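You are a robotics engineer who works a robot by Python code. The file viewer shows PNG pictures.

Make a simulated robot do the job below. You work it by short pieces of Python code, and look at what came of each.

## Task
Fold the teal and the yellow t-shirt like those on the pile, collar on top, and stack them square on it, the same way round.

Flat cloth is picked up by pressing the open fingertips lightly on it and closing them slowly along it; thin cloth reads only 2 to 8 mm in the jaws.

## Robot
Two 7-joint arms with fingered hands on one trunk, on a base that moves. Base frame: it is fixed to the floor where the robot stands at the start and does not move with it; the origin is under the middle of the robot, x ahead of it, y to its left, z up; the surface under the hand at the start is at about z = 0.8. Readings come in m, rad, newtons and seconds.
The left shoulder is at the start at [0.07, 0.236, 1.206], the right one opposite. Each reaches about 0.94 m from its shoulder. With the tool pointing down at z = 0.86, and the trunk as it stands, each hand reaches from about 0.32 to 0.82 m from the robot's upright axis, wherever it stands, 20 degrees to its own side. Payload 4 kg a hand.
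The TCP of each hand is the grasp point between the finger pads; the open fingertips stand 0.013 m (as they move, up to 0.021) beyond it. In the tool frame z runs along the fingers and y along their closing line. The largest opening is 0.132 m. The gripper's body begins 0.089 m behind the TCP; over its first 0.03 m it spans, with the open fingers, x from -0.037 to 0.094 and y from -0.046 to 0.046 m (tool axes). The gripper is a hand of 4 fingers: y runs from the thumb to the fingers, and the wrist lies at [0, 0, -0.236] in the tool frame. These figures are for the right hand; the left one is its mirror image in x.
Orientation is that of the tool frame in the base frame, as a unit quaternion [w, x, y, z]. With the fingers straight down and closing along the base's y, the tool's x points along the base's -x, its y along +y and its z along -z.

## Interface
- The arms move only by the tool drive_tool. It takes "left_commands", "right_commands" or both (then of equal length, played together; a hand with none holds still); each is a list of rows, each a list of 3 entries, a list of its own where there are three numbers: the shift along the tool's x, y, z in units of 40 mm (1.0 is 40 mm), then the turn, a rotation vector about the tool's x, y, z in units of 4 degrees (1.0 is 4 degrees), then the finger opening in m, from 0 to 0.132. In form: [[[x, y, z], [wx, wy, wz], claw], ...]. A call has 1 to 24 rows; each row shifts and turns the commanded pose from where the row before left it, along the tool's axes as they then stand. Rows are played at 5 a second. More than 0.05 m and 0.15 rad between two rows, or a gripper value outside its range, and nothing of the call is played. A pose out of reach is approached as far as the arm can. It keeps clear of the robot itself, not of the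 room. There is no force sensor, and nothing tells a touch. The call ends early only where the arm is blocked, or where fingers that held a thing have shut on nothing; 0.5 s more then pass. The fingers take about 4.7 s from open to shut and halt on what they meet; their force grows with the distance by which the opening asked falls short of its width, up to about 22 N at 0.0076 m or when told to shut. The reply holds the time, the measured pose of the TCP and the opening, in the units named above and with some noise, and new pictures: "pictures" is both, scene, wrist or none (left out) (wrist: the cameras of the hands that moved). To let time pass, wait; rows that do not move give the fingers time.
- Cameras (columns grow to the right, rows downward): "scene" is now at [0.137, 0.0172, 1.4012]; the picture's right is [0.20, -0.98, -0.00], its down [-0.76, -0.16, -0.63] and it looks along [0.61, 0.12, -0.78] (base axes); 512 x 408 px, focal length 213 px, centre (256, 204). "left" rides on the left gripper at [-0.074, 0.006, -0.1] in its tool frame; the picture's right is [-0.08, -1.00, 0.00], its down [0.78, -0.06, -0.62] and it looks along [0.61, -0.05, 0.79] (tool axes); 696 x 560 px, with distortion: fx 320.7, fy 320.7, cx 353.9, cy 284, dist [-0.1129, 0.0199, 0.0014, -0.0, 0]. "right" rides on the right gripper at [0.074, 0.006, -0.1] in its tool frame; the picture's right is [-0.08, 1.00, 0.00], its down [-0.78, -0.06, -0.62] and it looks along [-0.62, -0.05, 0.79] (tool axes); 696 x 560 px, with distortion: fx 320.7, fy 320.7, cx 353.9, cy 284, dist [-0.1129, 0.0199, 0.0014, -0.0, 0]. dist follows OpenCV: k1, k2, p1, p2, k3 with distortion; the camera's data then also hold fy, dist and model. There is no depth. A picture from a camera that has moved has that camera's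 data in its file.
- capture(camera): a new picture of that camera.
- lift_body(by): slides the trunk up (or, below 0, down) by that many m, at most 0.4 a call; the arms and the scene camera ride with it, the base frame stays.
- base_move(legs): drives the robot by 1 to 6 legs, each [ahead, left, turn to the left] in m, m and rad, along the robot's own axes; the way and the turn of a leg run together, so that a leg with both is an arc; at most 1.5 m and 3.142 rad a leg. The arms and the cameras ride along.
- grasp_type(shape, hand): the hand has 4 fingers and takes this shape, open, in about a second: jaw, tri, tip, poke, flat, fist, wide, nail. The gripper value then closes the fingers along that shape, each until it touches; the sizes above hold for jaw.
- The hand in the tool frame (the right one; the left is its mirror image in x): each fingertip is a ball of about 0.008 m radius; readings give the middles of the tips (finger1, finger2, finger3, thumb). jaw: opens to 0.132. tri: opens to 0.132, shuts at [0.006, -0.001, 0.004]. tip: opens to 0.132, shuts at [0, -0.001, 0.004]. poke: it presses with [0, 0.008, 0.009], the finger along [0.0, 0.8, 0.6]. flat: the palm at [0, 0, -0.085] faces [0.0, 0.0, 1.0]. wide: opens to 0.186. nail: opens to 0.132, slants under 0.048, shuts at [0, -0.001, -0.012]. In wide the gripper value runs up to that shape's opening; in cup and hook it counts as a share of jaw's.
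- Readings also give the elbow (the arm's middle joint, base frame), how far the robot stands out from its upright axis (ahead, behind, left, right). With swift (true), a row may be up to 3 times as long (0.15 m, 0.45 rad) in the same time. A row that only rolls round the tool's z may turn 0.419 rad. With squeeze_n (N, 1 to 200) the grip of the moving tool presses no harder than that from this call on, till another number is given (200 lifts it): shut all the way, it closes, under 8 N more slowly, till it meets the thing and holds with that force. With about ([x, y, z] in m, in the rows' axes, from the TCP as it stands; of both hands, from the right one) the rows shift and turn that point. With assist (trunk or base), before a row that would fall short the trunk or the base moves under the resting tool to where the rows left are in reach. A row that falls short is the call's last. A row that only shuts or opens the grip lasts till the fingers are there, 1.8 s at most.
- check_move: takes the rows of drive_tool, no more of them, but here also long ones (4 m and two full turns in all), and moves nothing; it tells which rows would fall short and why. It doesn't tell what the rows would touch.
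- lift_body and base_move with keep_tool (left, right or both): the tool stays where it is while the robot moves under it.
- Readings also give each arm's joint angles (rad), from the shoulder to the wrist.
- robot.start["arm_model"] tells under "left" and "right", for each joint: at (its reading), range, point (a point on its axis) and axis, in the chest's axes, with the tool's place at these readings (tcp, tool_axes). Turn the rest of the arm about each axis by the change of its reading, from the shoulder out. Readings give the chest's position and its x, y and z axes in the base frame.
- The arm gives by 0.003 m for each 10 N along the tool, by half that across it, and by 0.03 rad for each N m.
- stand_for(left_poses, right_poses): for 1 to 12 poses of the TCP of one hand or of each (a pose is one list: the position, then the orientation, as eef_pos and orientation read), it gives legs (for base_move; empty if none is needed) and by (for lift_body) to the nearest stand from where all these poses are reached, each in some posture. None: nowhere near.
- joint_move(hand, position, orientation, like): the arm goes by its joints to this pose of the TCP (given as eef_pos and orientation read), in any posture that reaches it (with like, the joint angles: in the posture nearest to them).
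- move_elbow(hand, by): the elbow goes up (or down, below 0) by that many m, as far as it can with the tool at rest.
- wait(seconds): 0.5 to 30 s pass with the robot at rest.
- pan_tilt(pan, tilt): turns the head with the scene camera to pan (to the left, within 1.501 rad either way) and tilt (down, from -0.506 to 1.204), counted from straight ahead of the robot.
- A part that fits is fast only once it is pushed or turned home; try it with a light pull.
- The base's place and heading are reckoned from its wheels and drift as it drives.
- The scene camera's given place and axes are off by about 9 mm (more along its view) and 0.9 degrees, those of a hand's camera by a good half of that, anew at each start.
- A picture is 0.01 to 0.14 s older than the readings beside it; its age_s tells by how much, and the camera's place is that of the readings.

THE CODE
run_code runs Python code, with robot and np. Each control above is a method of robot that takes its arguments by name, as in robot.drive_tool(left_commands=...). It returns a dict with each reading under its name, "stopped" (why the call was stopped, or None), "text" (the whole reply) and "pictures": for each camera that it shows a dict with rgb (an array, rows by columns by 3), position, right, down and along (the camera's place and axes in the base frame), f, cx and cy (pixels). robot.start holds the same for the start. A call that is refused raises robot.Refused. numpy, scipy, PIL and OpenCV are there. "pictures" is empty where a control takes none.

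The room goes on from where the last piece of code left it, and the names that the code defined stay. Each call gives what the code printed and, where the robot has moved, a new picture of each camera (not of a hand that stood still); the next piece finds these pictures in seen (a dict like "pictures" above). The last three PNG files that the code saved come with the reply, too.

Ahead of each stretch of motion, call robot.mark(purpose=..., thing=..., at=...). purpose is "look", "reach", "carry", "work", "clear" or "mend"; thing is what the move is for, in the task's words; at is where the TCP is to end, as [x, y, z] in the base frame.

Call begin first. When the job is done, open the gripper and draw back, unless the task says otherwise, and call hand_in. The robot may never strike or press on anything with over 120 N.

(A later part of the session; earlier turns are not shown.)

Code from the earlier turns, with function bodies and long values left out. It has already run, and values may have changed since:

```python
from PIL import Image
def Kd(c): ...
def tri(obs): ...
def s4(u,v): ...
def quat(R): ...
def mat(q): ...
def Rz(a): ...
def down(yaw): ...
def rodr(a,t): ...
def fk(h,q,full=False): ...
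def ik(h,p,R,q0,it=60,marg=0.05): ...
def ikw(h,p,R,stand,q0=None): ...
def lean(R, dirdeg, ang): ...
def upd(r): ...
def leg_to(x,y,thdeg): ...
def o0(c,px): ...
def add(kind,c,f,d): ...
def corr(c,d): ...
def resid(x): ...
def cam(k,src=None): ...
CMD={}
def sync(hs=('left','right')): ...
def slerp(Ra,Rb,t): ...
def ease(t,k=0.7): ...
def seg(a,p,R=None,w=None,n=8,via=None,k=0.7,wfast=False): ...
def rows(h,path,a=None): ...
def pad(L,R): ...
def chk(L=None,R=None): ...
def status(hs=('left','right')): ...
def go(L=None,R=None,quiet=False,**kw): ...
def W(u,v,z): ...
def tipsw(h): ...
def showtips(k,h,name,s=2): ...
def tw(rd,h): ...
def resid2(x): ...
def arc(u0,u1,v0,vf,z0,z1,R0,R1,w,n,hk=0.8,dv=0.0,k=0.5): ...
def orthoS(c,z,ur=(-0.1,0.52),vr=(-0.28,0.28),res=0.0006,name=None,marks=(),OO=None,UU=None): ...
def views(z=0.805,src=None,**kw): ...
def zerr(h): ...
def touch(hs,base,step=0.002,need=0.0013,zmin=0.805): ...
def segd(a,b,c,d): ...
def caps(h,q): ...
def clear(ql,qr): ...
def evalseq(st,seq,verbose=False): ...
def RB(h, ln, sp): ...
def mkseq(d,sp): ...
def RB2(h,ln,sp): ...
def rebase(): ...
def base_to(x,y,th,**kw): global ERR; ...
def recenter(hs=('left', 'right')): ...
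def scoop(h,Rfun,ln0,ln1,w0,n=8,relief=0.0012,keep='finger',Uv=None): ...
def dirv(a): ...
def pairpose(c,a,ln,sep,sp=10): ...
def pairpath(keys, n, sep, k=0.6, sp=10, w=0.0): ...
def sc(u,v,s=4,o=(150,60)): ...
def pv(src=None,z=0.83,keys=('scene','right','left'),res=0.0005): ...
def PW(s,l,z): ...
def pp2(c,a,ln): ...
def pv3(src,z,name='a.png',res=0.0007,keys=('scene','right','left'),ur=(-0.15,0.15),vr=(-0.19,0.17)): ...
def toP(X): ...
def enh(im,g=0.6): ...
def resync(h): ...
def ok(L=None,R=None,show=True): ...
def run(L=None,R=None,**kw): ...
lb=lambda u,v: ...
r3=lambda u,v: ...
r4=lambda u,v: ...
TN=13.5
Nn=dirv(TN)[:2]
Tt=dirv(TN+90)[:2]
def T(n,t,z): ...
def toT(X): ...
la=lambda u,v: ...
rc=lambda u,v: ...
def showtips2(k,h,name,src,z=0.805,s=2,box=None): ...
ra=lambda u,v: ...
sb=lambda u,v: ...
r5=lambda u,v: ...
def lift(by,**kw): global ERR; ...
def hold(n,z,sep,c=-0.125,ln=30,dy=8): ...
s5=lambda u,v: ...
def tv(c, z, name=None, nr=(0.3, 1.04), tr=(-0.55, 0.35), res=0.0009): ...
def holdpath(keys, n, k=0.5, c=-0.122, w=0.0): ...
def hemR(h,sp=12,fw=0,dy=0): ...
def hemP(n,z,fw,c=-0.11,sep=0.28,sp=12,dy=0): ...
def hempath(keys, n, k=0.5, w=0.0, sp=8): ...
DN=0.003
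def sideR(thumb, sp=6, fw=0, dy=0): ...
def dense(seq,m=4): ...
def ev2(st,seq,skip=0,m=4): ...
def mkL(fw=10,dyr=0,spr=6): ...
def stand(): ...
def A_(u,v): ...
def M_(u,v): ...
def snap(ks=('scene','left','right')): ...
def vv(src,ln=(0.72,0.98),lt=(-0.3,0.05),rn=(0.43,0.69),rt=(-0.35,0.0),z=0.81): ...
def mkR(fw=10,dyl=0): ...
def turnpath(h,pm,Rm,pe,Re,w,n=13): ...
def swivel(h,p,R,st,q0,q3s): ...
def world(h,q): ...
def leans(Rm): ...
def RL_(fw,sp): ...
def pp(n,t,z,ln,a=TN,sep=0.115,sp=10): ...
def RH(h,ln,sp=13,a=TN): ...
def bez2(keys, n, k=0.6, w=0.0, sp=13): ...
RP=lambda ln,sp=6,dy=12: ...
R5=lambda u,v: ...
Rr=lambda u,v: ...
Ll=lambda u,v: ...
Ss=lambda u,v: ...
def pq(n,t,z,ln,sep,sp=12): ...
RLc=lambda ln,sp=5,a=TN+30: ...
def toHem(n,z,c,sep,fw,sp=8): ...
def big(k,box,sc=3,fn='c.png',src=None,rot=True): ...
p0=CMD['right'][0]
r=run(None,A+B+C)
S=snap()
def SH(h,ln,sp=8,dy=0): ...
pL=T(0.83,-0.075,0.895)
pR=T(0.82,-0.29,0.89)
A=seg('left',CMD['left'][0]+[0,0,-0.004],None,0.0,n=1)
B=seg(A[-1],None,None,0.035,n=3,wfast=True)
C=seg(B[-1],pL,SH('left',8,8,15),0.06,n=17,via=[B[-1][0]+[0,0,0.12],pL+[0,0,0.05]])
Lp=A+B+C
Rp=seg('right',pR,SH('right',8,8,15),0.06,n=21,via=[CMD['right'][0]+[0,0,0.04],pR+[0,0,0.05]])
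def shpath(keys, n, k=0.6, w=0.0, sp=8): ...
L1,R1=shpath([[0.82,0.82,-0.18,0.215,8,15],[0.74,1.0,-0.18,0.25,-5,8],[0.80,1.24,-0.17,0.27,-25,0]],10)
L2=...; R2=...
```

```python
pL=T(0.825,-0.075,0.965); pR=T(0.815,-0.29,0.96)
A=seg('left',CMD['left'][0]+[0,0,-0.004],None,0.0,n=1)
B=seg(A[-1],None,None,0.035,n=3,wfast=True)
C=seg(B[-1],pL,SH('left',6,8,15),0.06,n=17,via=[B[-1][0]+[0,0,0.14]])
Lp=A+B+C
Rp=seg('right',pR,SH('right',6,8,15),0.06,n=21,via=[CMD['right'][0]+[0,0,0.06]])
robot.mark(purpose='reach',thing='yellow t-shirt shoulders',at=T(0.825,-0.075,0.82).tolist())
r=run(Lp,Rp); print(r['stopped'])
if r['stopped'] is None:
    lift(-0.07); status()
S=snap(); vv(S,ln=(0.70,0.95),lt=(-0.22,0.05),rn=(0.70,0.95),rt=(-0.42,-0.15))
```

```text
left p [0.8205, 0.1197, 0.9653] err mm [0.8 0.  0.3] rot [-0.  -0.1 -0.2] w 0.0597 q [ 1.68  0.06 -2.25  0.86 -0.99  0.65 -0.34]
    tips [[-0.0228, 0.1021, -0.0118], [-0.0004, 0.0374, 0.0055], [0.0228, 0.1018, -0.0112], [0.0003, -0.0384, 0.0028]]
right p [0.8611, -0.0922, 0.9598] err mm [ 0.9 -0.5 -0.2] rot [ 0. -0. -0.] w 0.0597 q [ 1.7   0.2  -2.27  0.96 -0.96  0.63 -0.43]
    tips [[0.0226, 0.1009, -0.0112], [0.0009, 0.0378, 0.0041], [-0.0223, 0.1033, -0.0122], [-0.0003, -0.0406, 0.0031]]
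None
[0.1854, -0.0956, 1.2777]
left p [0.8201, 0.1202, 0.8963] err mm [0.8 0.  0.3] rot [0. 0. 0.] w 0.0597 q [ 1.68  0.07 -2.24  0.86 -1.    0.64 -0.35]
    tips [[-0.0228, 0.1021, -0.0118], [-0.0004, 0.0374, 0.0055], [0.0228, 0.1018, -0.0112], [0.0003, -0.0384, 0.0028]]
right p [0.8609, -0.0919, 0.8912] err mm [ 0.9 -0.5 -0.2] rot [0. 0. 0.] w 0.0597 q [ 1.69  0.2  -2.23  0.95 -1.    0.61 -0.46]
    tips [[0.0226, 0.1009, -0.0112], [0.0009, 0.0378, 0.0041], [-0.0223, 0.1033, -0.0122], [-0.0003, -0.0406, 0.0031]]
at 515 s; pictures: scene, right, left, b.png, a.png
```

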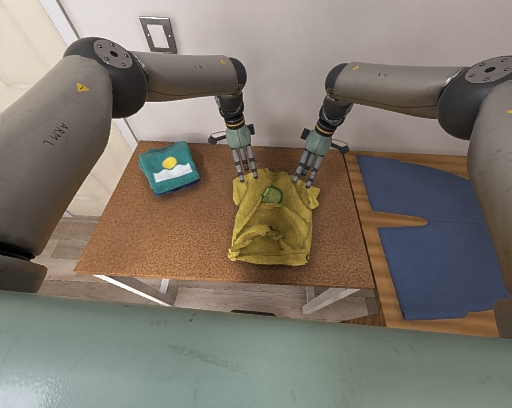

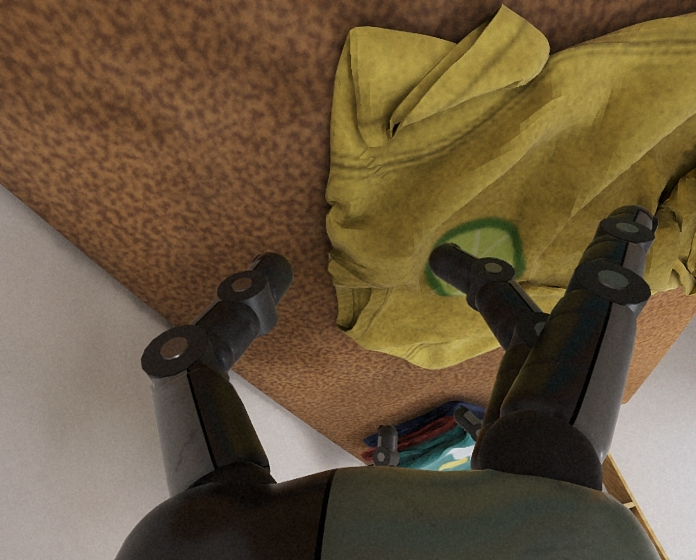

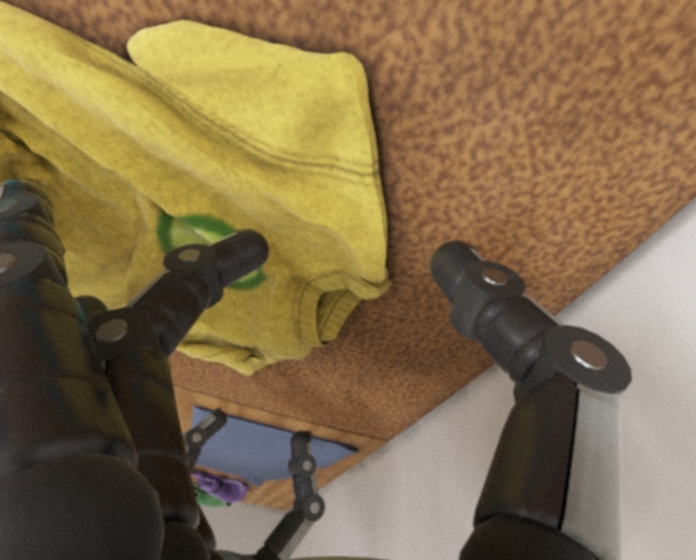

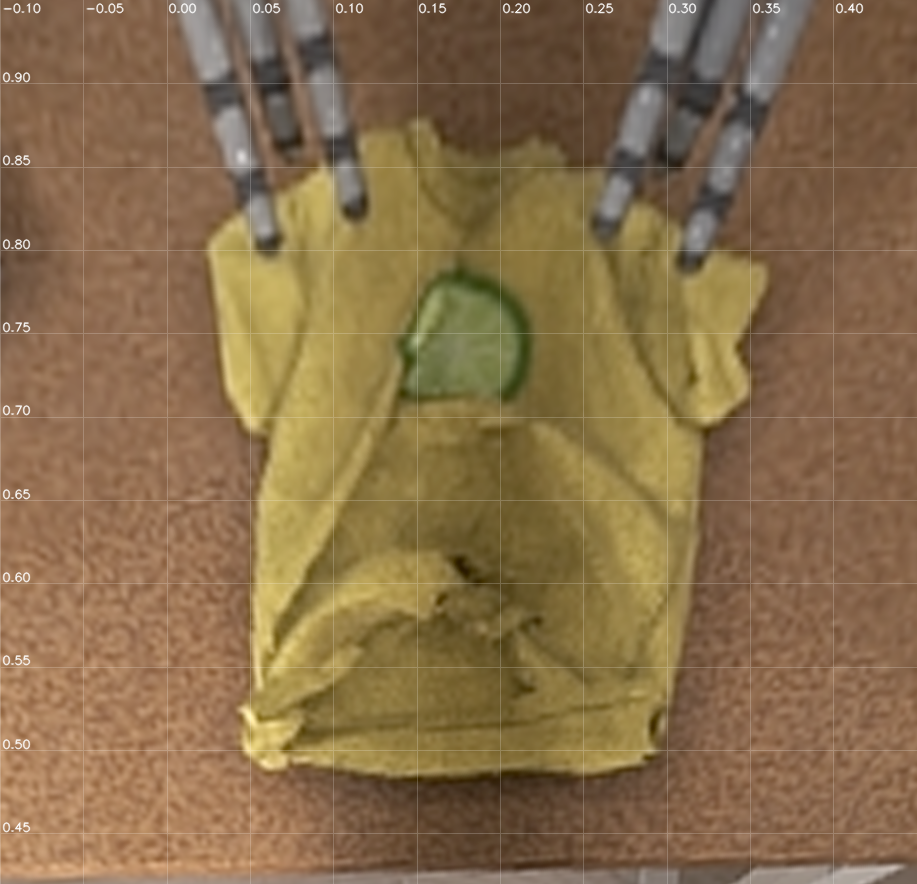

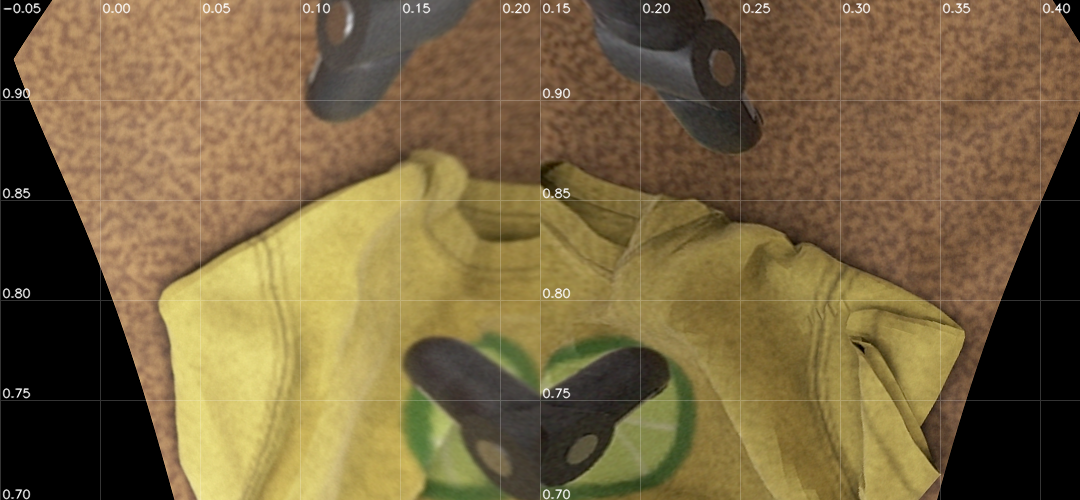

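```python
recenter()
def zerr_(h): return round(zerr(h)*1000,1)
pL=T(0.822,-0.089,0.826); pR=T(0.808,-0.293,0.820)
Lp=seg('left',pL,SH('left',7,8,20),0.05,n=7,via=[pL+[0,0,0.03]]); Rp=seg('right',pR,SH('right',7,8,20),0.05,n=7,via=[pR+[0,0,0.03]])
run(Lp,Rp)
print(zerr_('left'),zerr_('right'))
touch(('left','right'),{'left':0,'right':0},step=0.002,need=0.0025)
status()
S=snap(); Image.fromarray(np.hstack([S['left']['rgb'],S['right']['rgb']])).save('a.png')
```

```text
left p [0.8209, 0.1049, 0.8247] err mm [ 0.8 -0.5 -1.3] rot [-0.2  0.   0. ] w 0.0494 q [ 1.51 -0.02 -2.27  0.66 -0.93  0.65 -0.29]
    tips [[-0.023, 0.1025, -0.0112], [0.0006, 0.033, 0.0046], [0.0228, 0.1007, -0.0107], [0.0003, -0.034, 0.0035]]
right p [0.8539, -0.0962, 0.8191] err mm [-0.2  0.1 -0.9] rot [-0.2  0.1  0.1] w 0.0498 q [ 1.54  0.18 -2.23  0.84 -0.94  0.56 -0.41]
    tips [[0.0227, 0.1019, -0.0111], [0.0001, 0.0334, 0.0046], [-0.0227, 0.1026, -0.0133], [0.0003, -0.0337, 0.0027]]
-1.3 -0.9
{'left': (np.float64(0.824), np.float64(-1.5)), 'right': (np.float64(0.818), np.float64(-1.3))}
{'left': (np.float64(0.822), np.float64(0.0)), 'right': (np.float64(0.816), np.float64(0.4))}
{'left': (np.float64(0.82), np.float64(2.0)), 'right': (np.float64(0.814), np.float64(1.9))}
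{'left': (np.float64(0.818), np.float64(3.7)), 'right': (np.float64(0.812), np.float64(3.6))}
left p [0.8208, 0.1051, 0.8217] err mm [ 0.7 -0.3  3.7] rot [ 0.1 -0.5 -0. ] w 0.049 q [ 1.5  -0.03 -2.27  0.65 -0.92  0.64 -0.29]
    tips [[-0.023, 0.1025, -0.0112], [0.0006, 0.033, 0.0046], [0.0228, 0.1007, -0.0107], [0.0007, -0.034, 0.003]]
right p [0.8549, -0.0969, 0.8156] err mm [ 0.8 -0.6  3.6] rot [-0.2 -0.8  0.1] w 0.049 q [ 1.53  0.18 -2.23  0.83 -0.93  0.55 -0.42]
    tips [[0.0227, 0.1019, -0.0111], [0.0001, 0.0334, 0.0046], [-0.0227, 0.1026, -0.0133], [0.0003, -0.0337, 0.0027]]
at 520 s; pictures: scene, right, left, a.png
```

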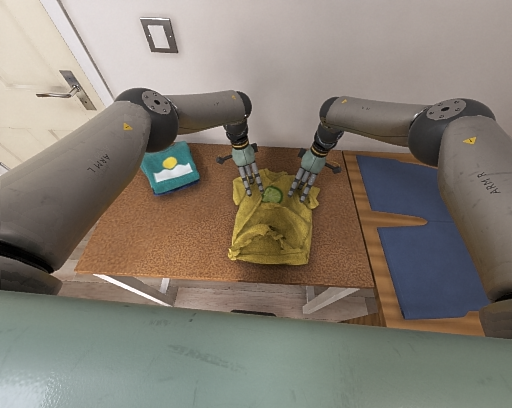

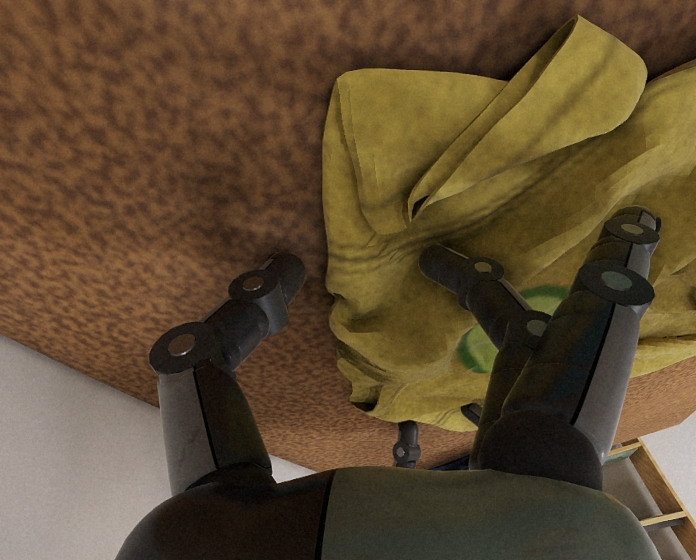

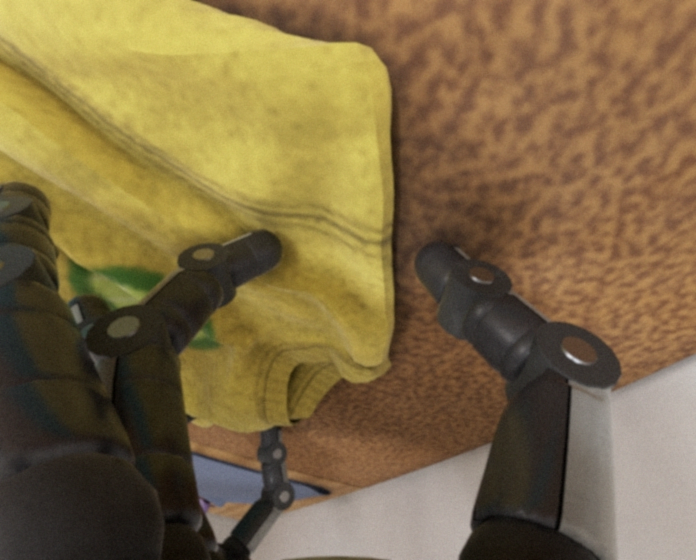

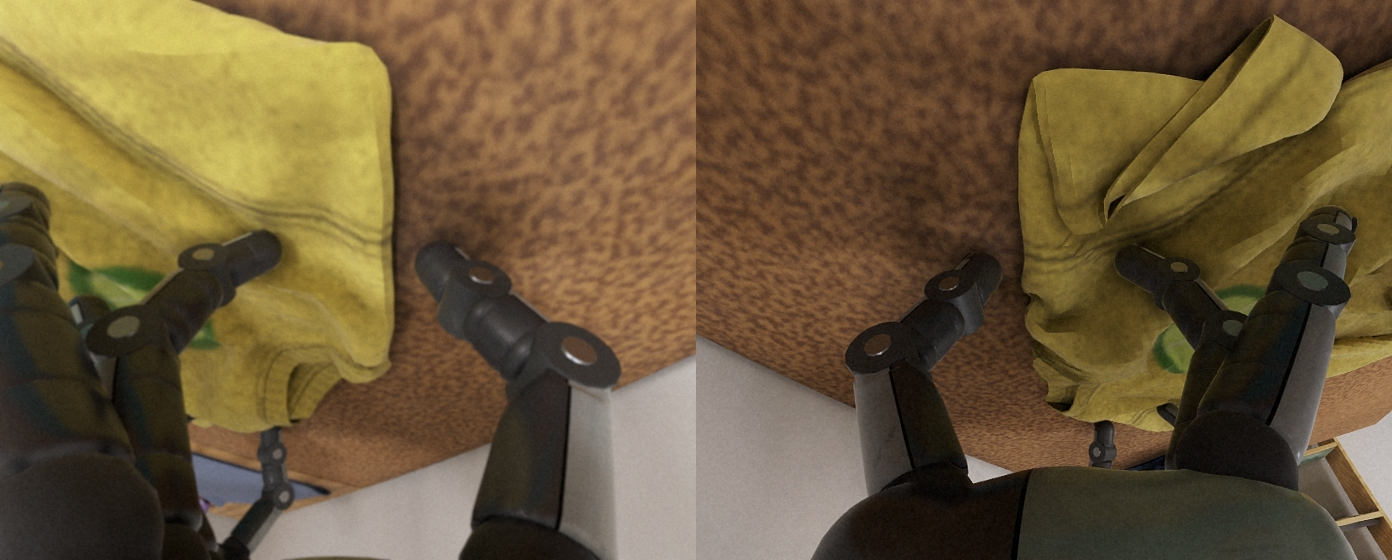

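```python
Lp=scoop('left',lambda l:SH('left',l,8,20),7,8,0.05,n=8,relief=0.0015,Uv=-dirv(TN+20))
Rp=scoop('right',lambda l:SH('right',l,8,20),7,8,0.05,n=8,relief=0.0015,Uv=-dirv(TN-20))
Lp+= [Lp[-1]]*3; Rp+=[Rp[-1]]*3
r=run(Lp,Rp); print(r['stopped'])
```

```text
left p [0.8032, 0.0936, 0.8187] err mm [-0.4 -0.8  2.1] rot [ 0.3 -0.1 -0. ] w 0.0095 q [ 1.52  0.02 -2.21  0.78 -0.95  0.56 -0.26]
    tips [[-0.0235, 0.0766, 0.005], [0.0004, 0.0033, 0.0005], [0.0228, 0.0844, 0.0014], [0.0004, -0.012, 0.002]]
right p [0.8354, -0.0945, 0.8128] err mm [ 1.  -0.5  2.2] rot [-0.  -0.4 -0.1] w 0.0122 q [ 1.54  0.23 -2.19  0.94 -0.94  0.5  -0.38]
    tips [[0.0229, 0.0787, 0.0045], [-0.0004, 0.004, 0.0008], [-0.0224, 0.0894, -0.0013], [0.0, -0.0124, 0.0019]]
None
at 523 s; pictures: scene, right, left
```

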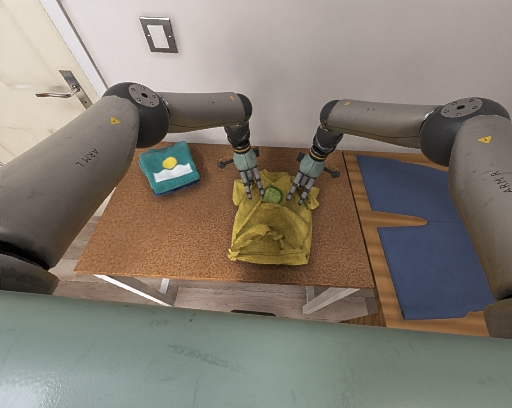

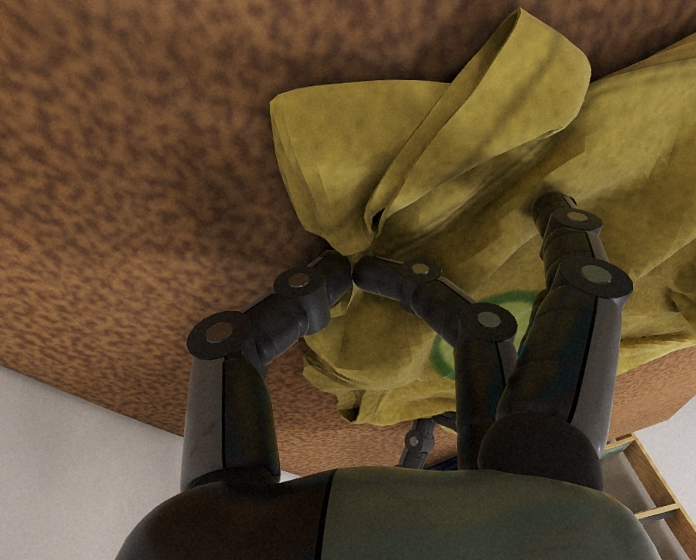

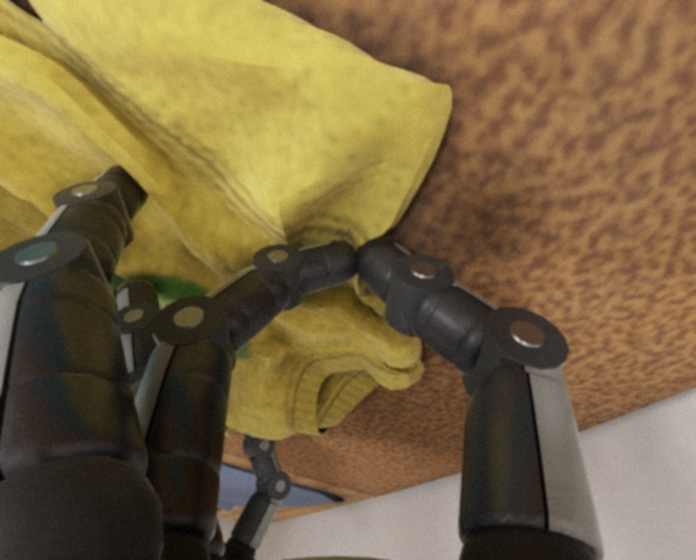

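```python
robot.mark(purpose='mend',thing='yellow t-shirt',at=T(0.80,-0.035,1.24).tolist())
Lp=seg('left',CMD['left'][0]+[0,0,0.04]-0.008*np.r_[Nn,0],None,0.0,n=4); Rp=seg('right',CMD['right'][0]+[0,0,0.04],None,0.0,n=4)
r=run(Lp,Rp); print(r['stopped'])
```

```text
left p [0.7952, 0.0918, 0.8555] err mm [-0.6 -0.8 -1.1] rot [ 0.3  0.  -0.1] w 0.0072 q [ 1.6   0.09 -2.14  0.94 -1.    0.51 -0.23]
    tips [[-0.0235, 0.0766, 0.005], [0.0004, 0.0037, 0.002], [0.0233, 0.079, 0.0033], [0.0, -0.012, 0.0032]]
right p [0.8336, -0.0947, 0.8496] err mm [-0.8 -0.7 -1. ] rot [ 0.1 -0.1 -0.1] w 0.0065 q [ 1.61  0.27 -2.16  1.03 -0.99  0.5  -0.37]
    tips [[0.023, 0.0771, 0.0026], [0.0, 0.0047, 0.0016], [-0.0237, 0.0879, -0.0006], [0.0, -0.0123, 0.0037]]
None
at 525 s; pictures: scene, right, left
```

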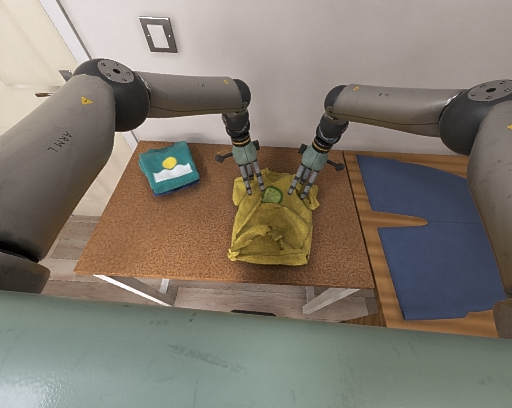

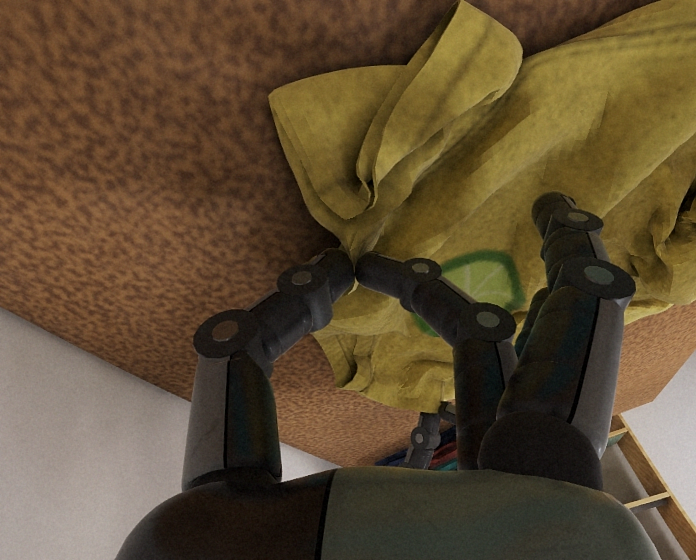

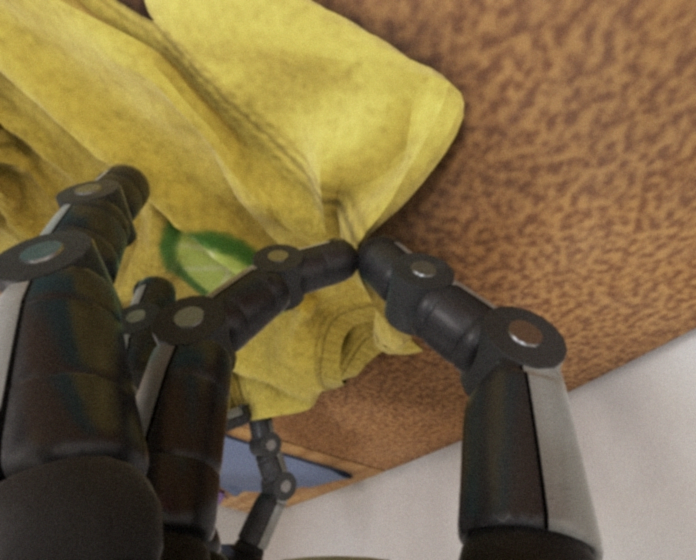

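```python
print(toT(CMD['left'][0]),toT(CMD['right'][0]))
def toSh(n,z,c,sep,ln,dy=0):
    L_,R_=shpath([[n,z,c,sep,ln,dy]]*2,1); return L_[0],R_[0]
a,b=toSh(0.76,1.245,-0.175,0.255,-22,0); a1,b1=toSh(0.70,1.0,-0.185,0.24,-5,8)
Lp=seg('left',a[0],a[1],0.0,n=18,via=[a1[0]]); Rp=seg('right',b[0],b[1],0.0,n=18,via=[b1[0]])
r=run(Lp,Rp); print(r['stopped'])
S=snap(); Image.fromarray(S['scene']['rgb']).resize((1024,816),Image.LANCZOS).save('c.png')
```

```text
[ 0.795 -0.096  0.857] [ 0.789 -0.286  0.851]
left p [0.7464, 0.1294, 1.2473] err mm [-0.8 -1.1 -0.7] rot [-0.  -0.2  0.1] w 0.0072 q [ 2.39  0.47 -1.94  1.69 -1.23  0.41 -0.31]
    tips [[-0.0235, 0.0766, 0.005], [0.0004, 0.0037, 0.002], [0.0232, 0.0782, 0.0043], [0.0, -0.012, 0.0032]]
right p [0.812, -0.116, 1.241] err mm [-0.5  0.  -1. ] rot [-0.2  0.  -0.1] w 0.0053 q [ 2.38  0.58 -1.96  1.67 -1.25  0.4  -0.48]
    tips [[0.023, 0.0771, 0.0026], [0.0, 0.0047, 0.0016], [-0.0237, 0.0879, -0.0006], [0.0, -0.0123, 0.0037]]
None
at 533 s; pictures: scene, right, left, c.png
```

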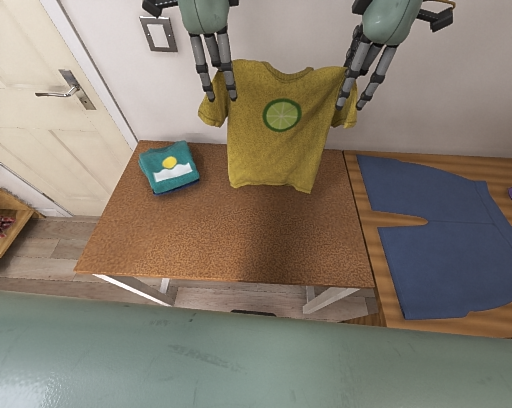

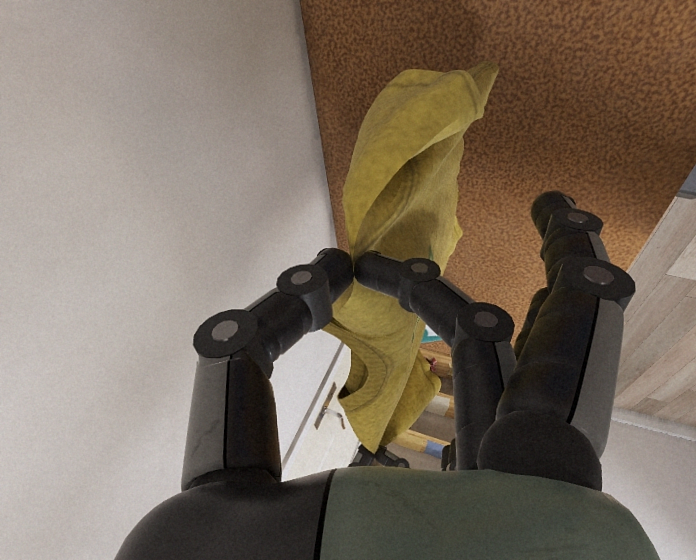

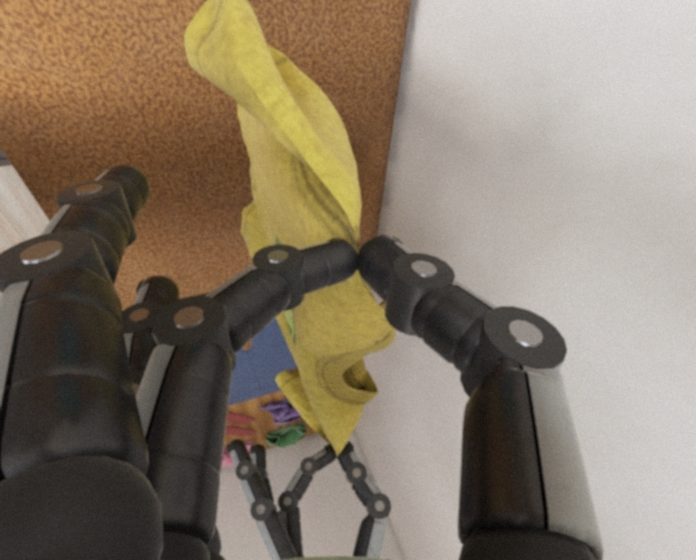

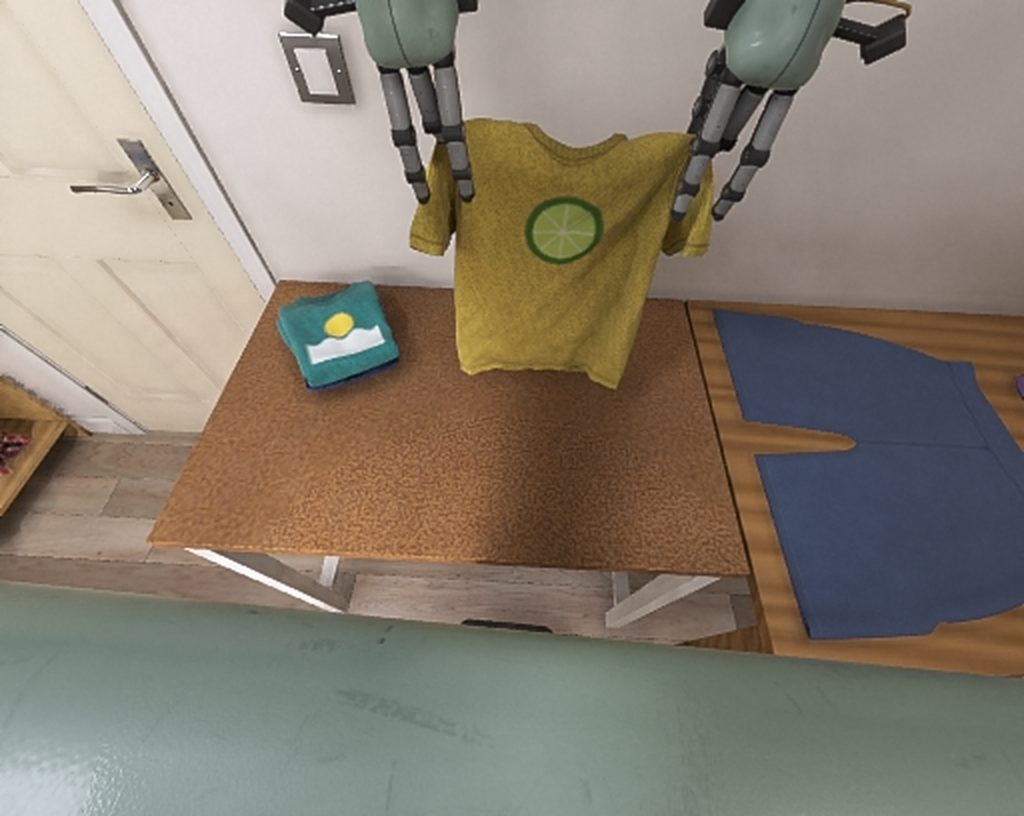

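```python
import cv2
def vplane(c,n0,tr=(-0.45,0.1),zr=(0.76,1.3),res=0.0006,fn='c.png'):
    ts=np.arange(tr[1],tr[0],-res); zs=np.arange(zr[1],zr[0],-res)
    TT,ZZ=np.meshgrid(ts,zs)
    P=np.stack([n0*Nn[0]+TT*Tt[0],n0*Nn[1]+TT*Tt[1],ZZ],-1)
    d=P-np.array(c['position']); x=d@np.array(c['right']); y=d@np.array(c['down']); z=d@np.array(c['along'])
    u=c['cx']+c['f']*x/z; v=c['cy']+c['f']*y/z
    im=cv2.remap(np.ascontiguousarray(c['rgb']),u.astype(np.float32),v.astype(np.float32),cv2.INTER_CUBIC)
    for t in np.arange(np.ceil(tr[0]*20)/20,tr[1],0.05):
        X=int((tr[1]-t)/res); cv2.line(im,(X,0),(X,12),(255,255,255),1); cv2.putText(im,'%.2f'%t,(X+2,24),0,0.4,(255,255,255),1)
    for z_ in np.arange(np.ceil(zr[0]*20)/20,zr[1],0.05):
        Y=int((zr[1]-z_)/res); cv2.line(im,(0,Y),(im.shape[1],Y),(200,200,200),1); cv2.putText(im,'%.2f'%z_,(2,Y-2),0,0.4,(255,255,255),1)
    Image.fromarray(im).save(fn)
vplane(cam('scene',S),0.76)
```

```text
at 533 s; pictures: c.png
```

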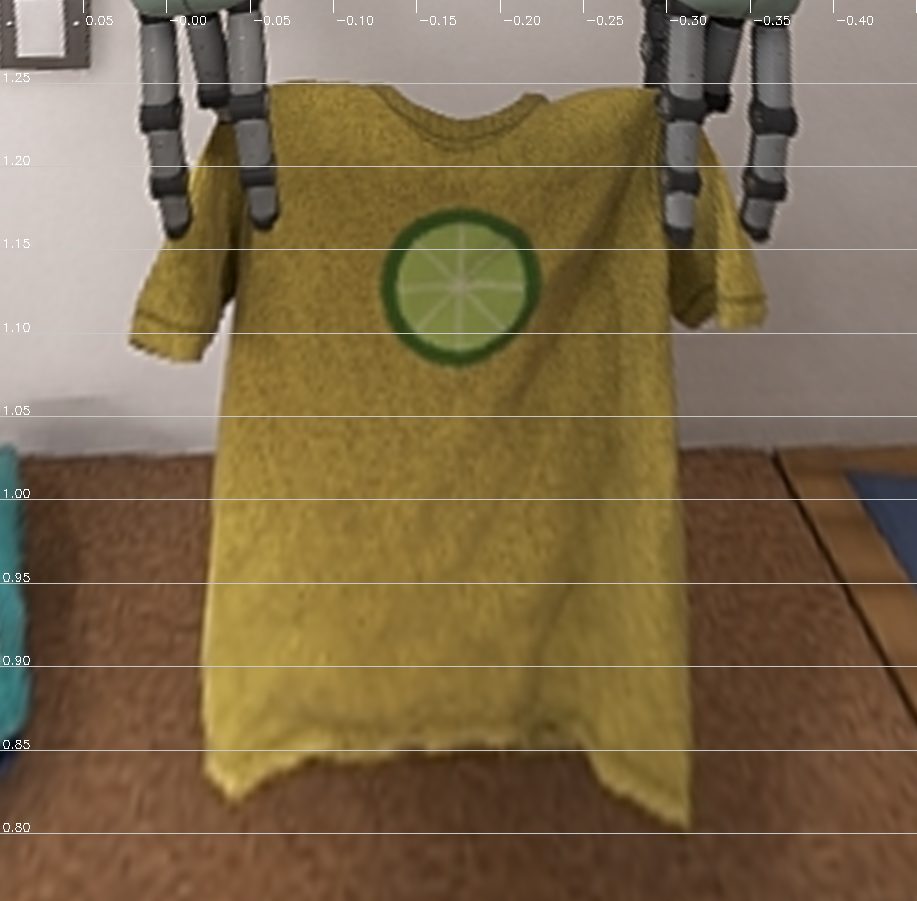

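```python
L1,R1=shpath([[0.76,1.245,-0.175,0.255,-22,0],[0.89,1.255,-0.17,0.257,-25,0]],7,k=0.9)
L2,R2=shpath([[0.89,1.255,-0.17,0.257,-25,0],[0.86,1.20,-0.17,0.257,-22,0],[0.66,0.99,-0.17,0.257,-12,0],[0.55,0.86,-0.17,0.257,-3,0],[0.465,0.842,-0.17,0.257,0,0]],24,k=0.6)
print(evalseq(stand(),[(l[:2],r[:2]) for l,r in zip(L1+L2,R1+R2)])[::3])
robot.mark(purpose='mend',thing='yellow t-shirt',at=L2[-1][0].tolist())
r=run(L1+[L1[-1]]*3,R1+[R1[-1]]*3); print(r['stopped'])
if r['stopped'] is None:
    r=run(L2,R2); print(r['stopped'])
S=snap(); vv(S,ln=(0.42,0.72),lt=(-0.2,0.1),rn=(0.42,0.72),rt=(-0.44,-0.14))
```

```text
[(0, 0, 193), (0, 0, 194), (0, 0, 192), (0, 0, 195), (0, 0, 195), (0, 0, 195), (0, 0, 195), (0, 0, 195), (0, 0, 195), (0, 0, 195), (0, 0, 195)]
left p [0.8712, 0.1657, 1.2567] err mm [-1.  -1.  -1.3] rot [ 0.2 -0.1 -0.1] w 0.0072 q [ 2.27  0.24 -2.08  1.12 -1.16  0.49 -0.63]
    tips [[-0.0235, 0.0766, 0.005], [0.0004, 0.0037, 0.002], [0.0232, 0.0782, 0.0043], [0.0, -0.012, 0.0032]]
right p [0.9374, -0.0816, 1.2508] err mm [-0.6  0.2 -1.2] rot [-0.1 -0.1  0.1] w 0.0049 q [ 2.24  0.3  -2.07  1.07 -1.17  0.5  -0.77]
    tips [[0.023, 0.0771, 0.0026], [0.0, 0.0047, 0.0016], [-0.0237, 0.0879, -0.0006], [0.0, -0.0123, 0.0037]]
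None
left p [0.4584, 0.0658, 0.8447] err mm [-0.5 -1.7 -0.3] rot [-0.1  0.2  0.2] w 0.0072 q [ 1.68  0.5  -2.2   2.37 -0.93 -0.35  0.15]
    tips [[-0.0235, 0.0766, 0.005], [0.0003, 0.0052, 0.0014], [0.0232, 0.0782, 0.0043], [0.0, -0.012, 0.0032]]
right p [0.5238, -0.1811, 0.8381] err mm [-1.  -0.1 -0.9] rot [-0.1  0.1 -0.1] w 0.0049 q [ 1.63  0.75 -2.18  2.36 -0.97 -0.35 -0.13]
    tips [[0.023, 0.0771, 0.0026], [0.0, 0.0047, 0.0016], [-0.0237, 0.0879, -0.0006], [0.0, -0.0123, 0.0037]]
None
at 542 s; pictures: scene, right, left, b.png, a.png
```

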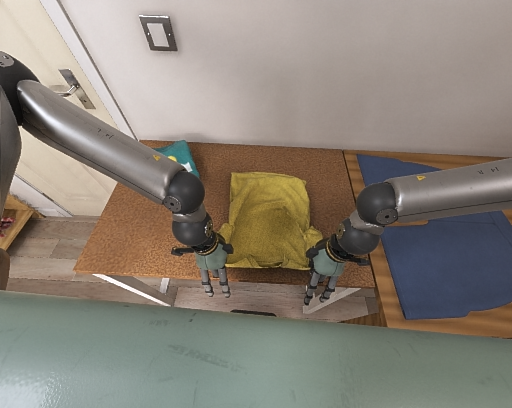

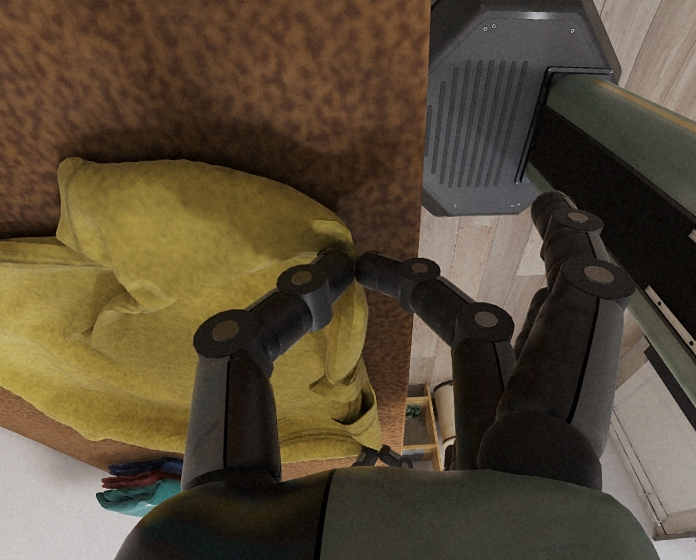

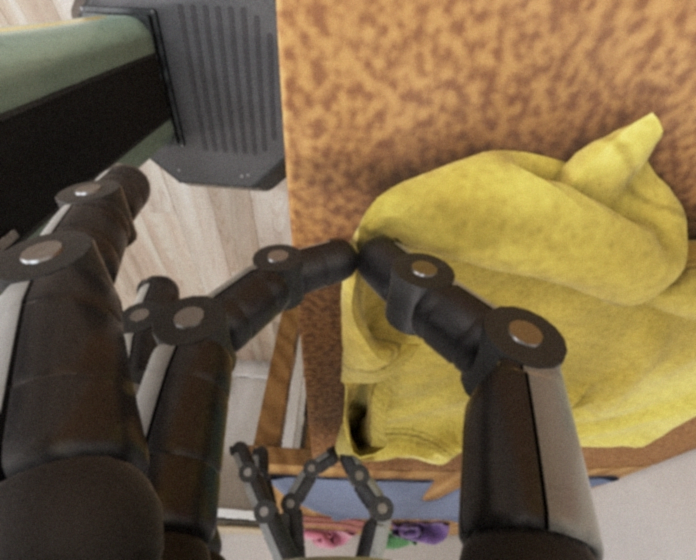

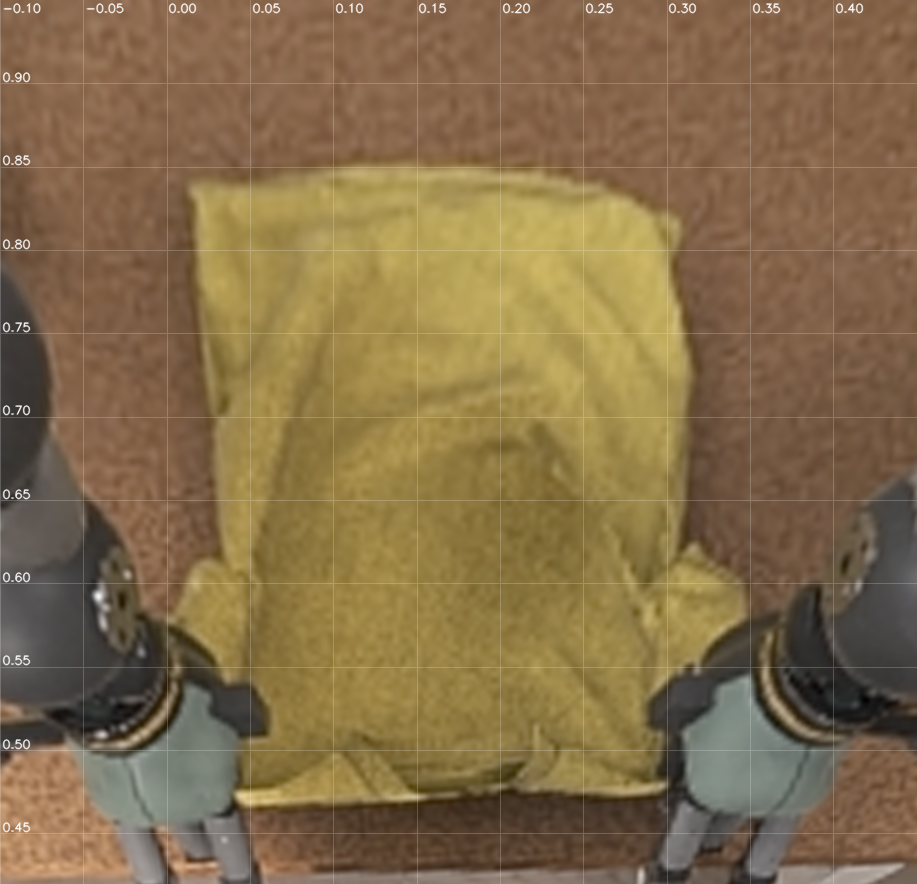

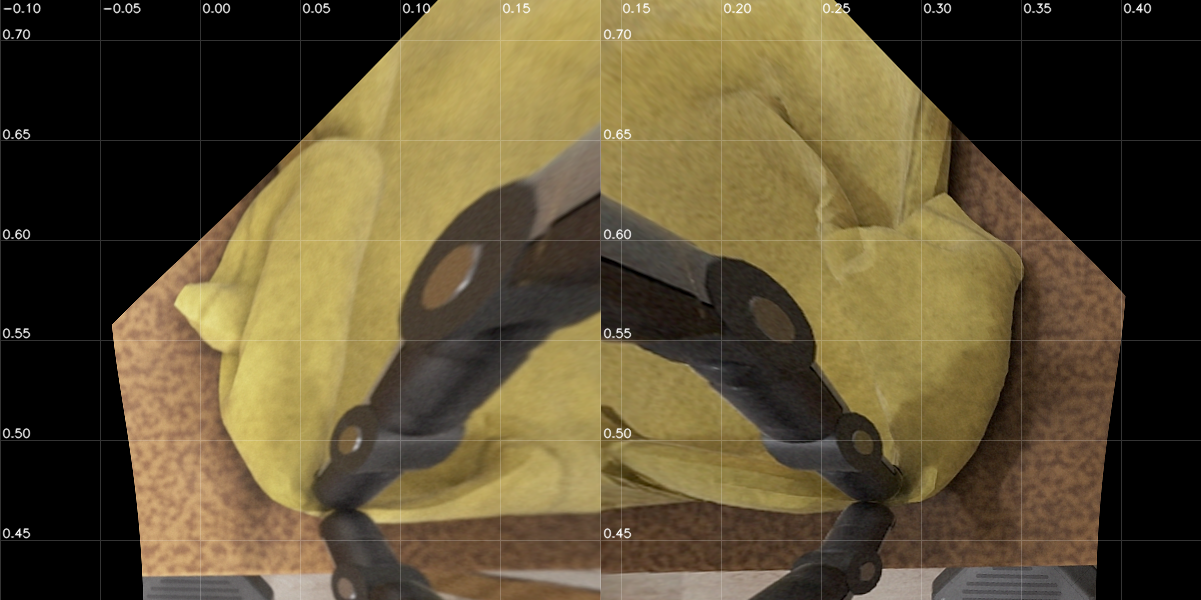

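```python
L1,R1=shpath([[0.465,0.842,-0.17,0.257,0,0],[0.466,0.826,-0.17,0.255,0,0]],3,k=0.5)
L2=seg(L1[-1],None,None,0.035,n=3,wfast=True); R2=seg(R1[-1],None,None,0.035,n=3,wfast=True)
a,b=toSh(0.495,0.895,-0.17,0.20,4,0)
L3=seg(L2[-1],a[0],a[1],0.035,n=6,via=[L2[-1][0]+[0,0,0.06]]); R3=seg(R2[-1],b[0],b[1],0.035,n=6,via=[R2[-1][0]+[0,0,0.06]])
robot.mark(purpose='clear',thing='yellow t-shirt',at=a[0].tolist())
r=run(L1+L2+L3,R1+R2+R3); print(r['stopped'])
S=snap(); vv(S,ln=(0.42,0.72),lt=(-0.2,0.1),rn=(0.42,0.72),rt=(-0.44,-0.14))
```

```text
left p [0.4949, 0.0451, 0.8976] err mm [ 0.2 -1.7 -0.4] rot [0.  0.2 0.1] w 0.0342 q [ 1.79  0.47 -2.08  2.29 -0.98 -0.07  0.19]
    tips [[-0.0235, 0.1033, -0.0116], [-0.0003, 0.0258, 0.0062], [0.0231, 0.1027, -0.0122], [0.0, -0.0262, 0.0037]]
right p [0.5464, -0.1464, 0.8913] err mm [-0.9 -0.1 -0.7] rot [-0.2 -0.2 -0.1] w 0.0365 q [ 1.75  0.66 -2.08  2.31 -1.04 -0.08 -0.03]
    tips [[0.0228, 0.1029, -0.0123], [-0.0007, 0.0259, 0.0055], [-0.0234, 0.1024, -0.012], [0.0, -0.0272, 0.0033]]
None
at 545 s; pictures: scene, right, left, b.png, a.png
```

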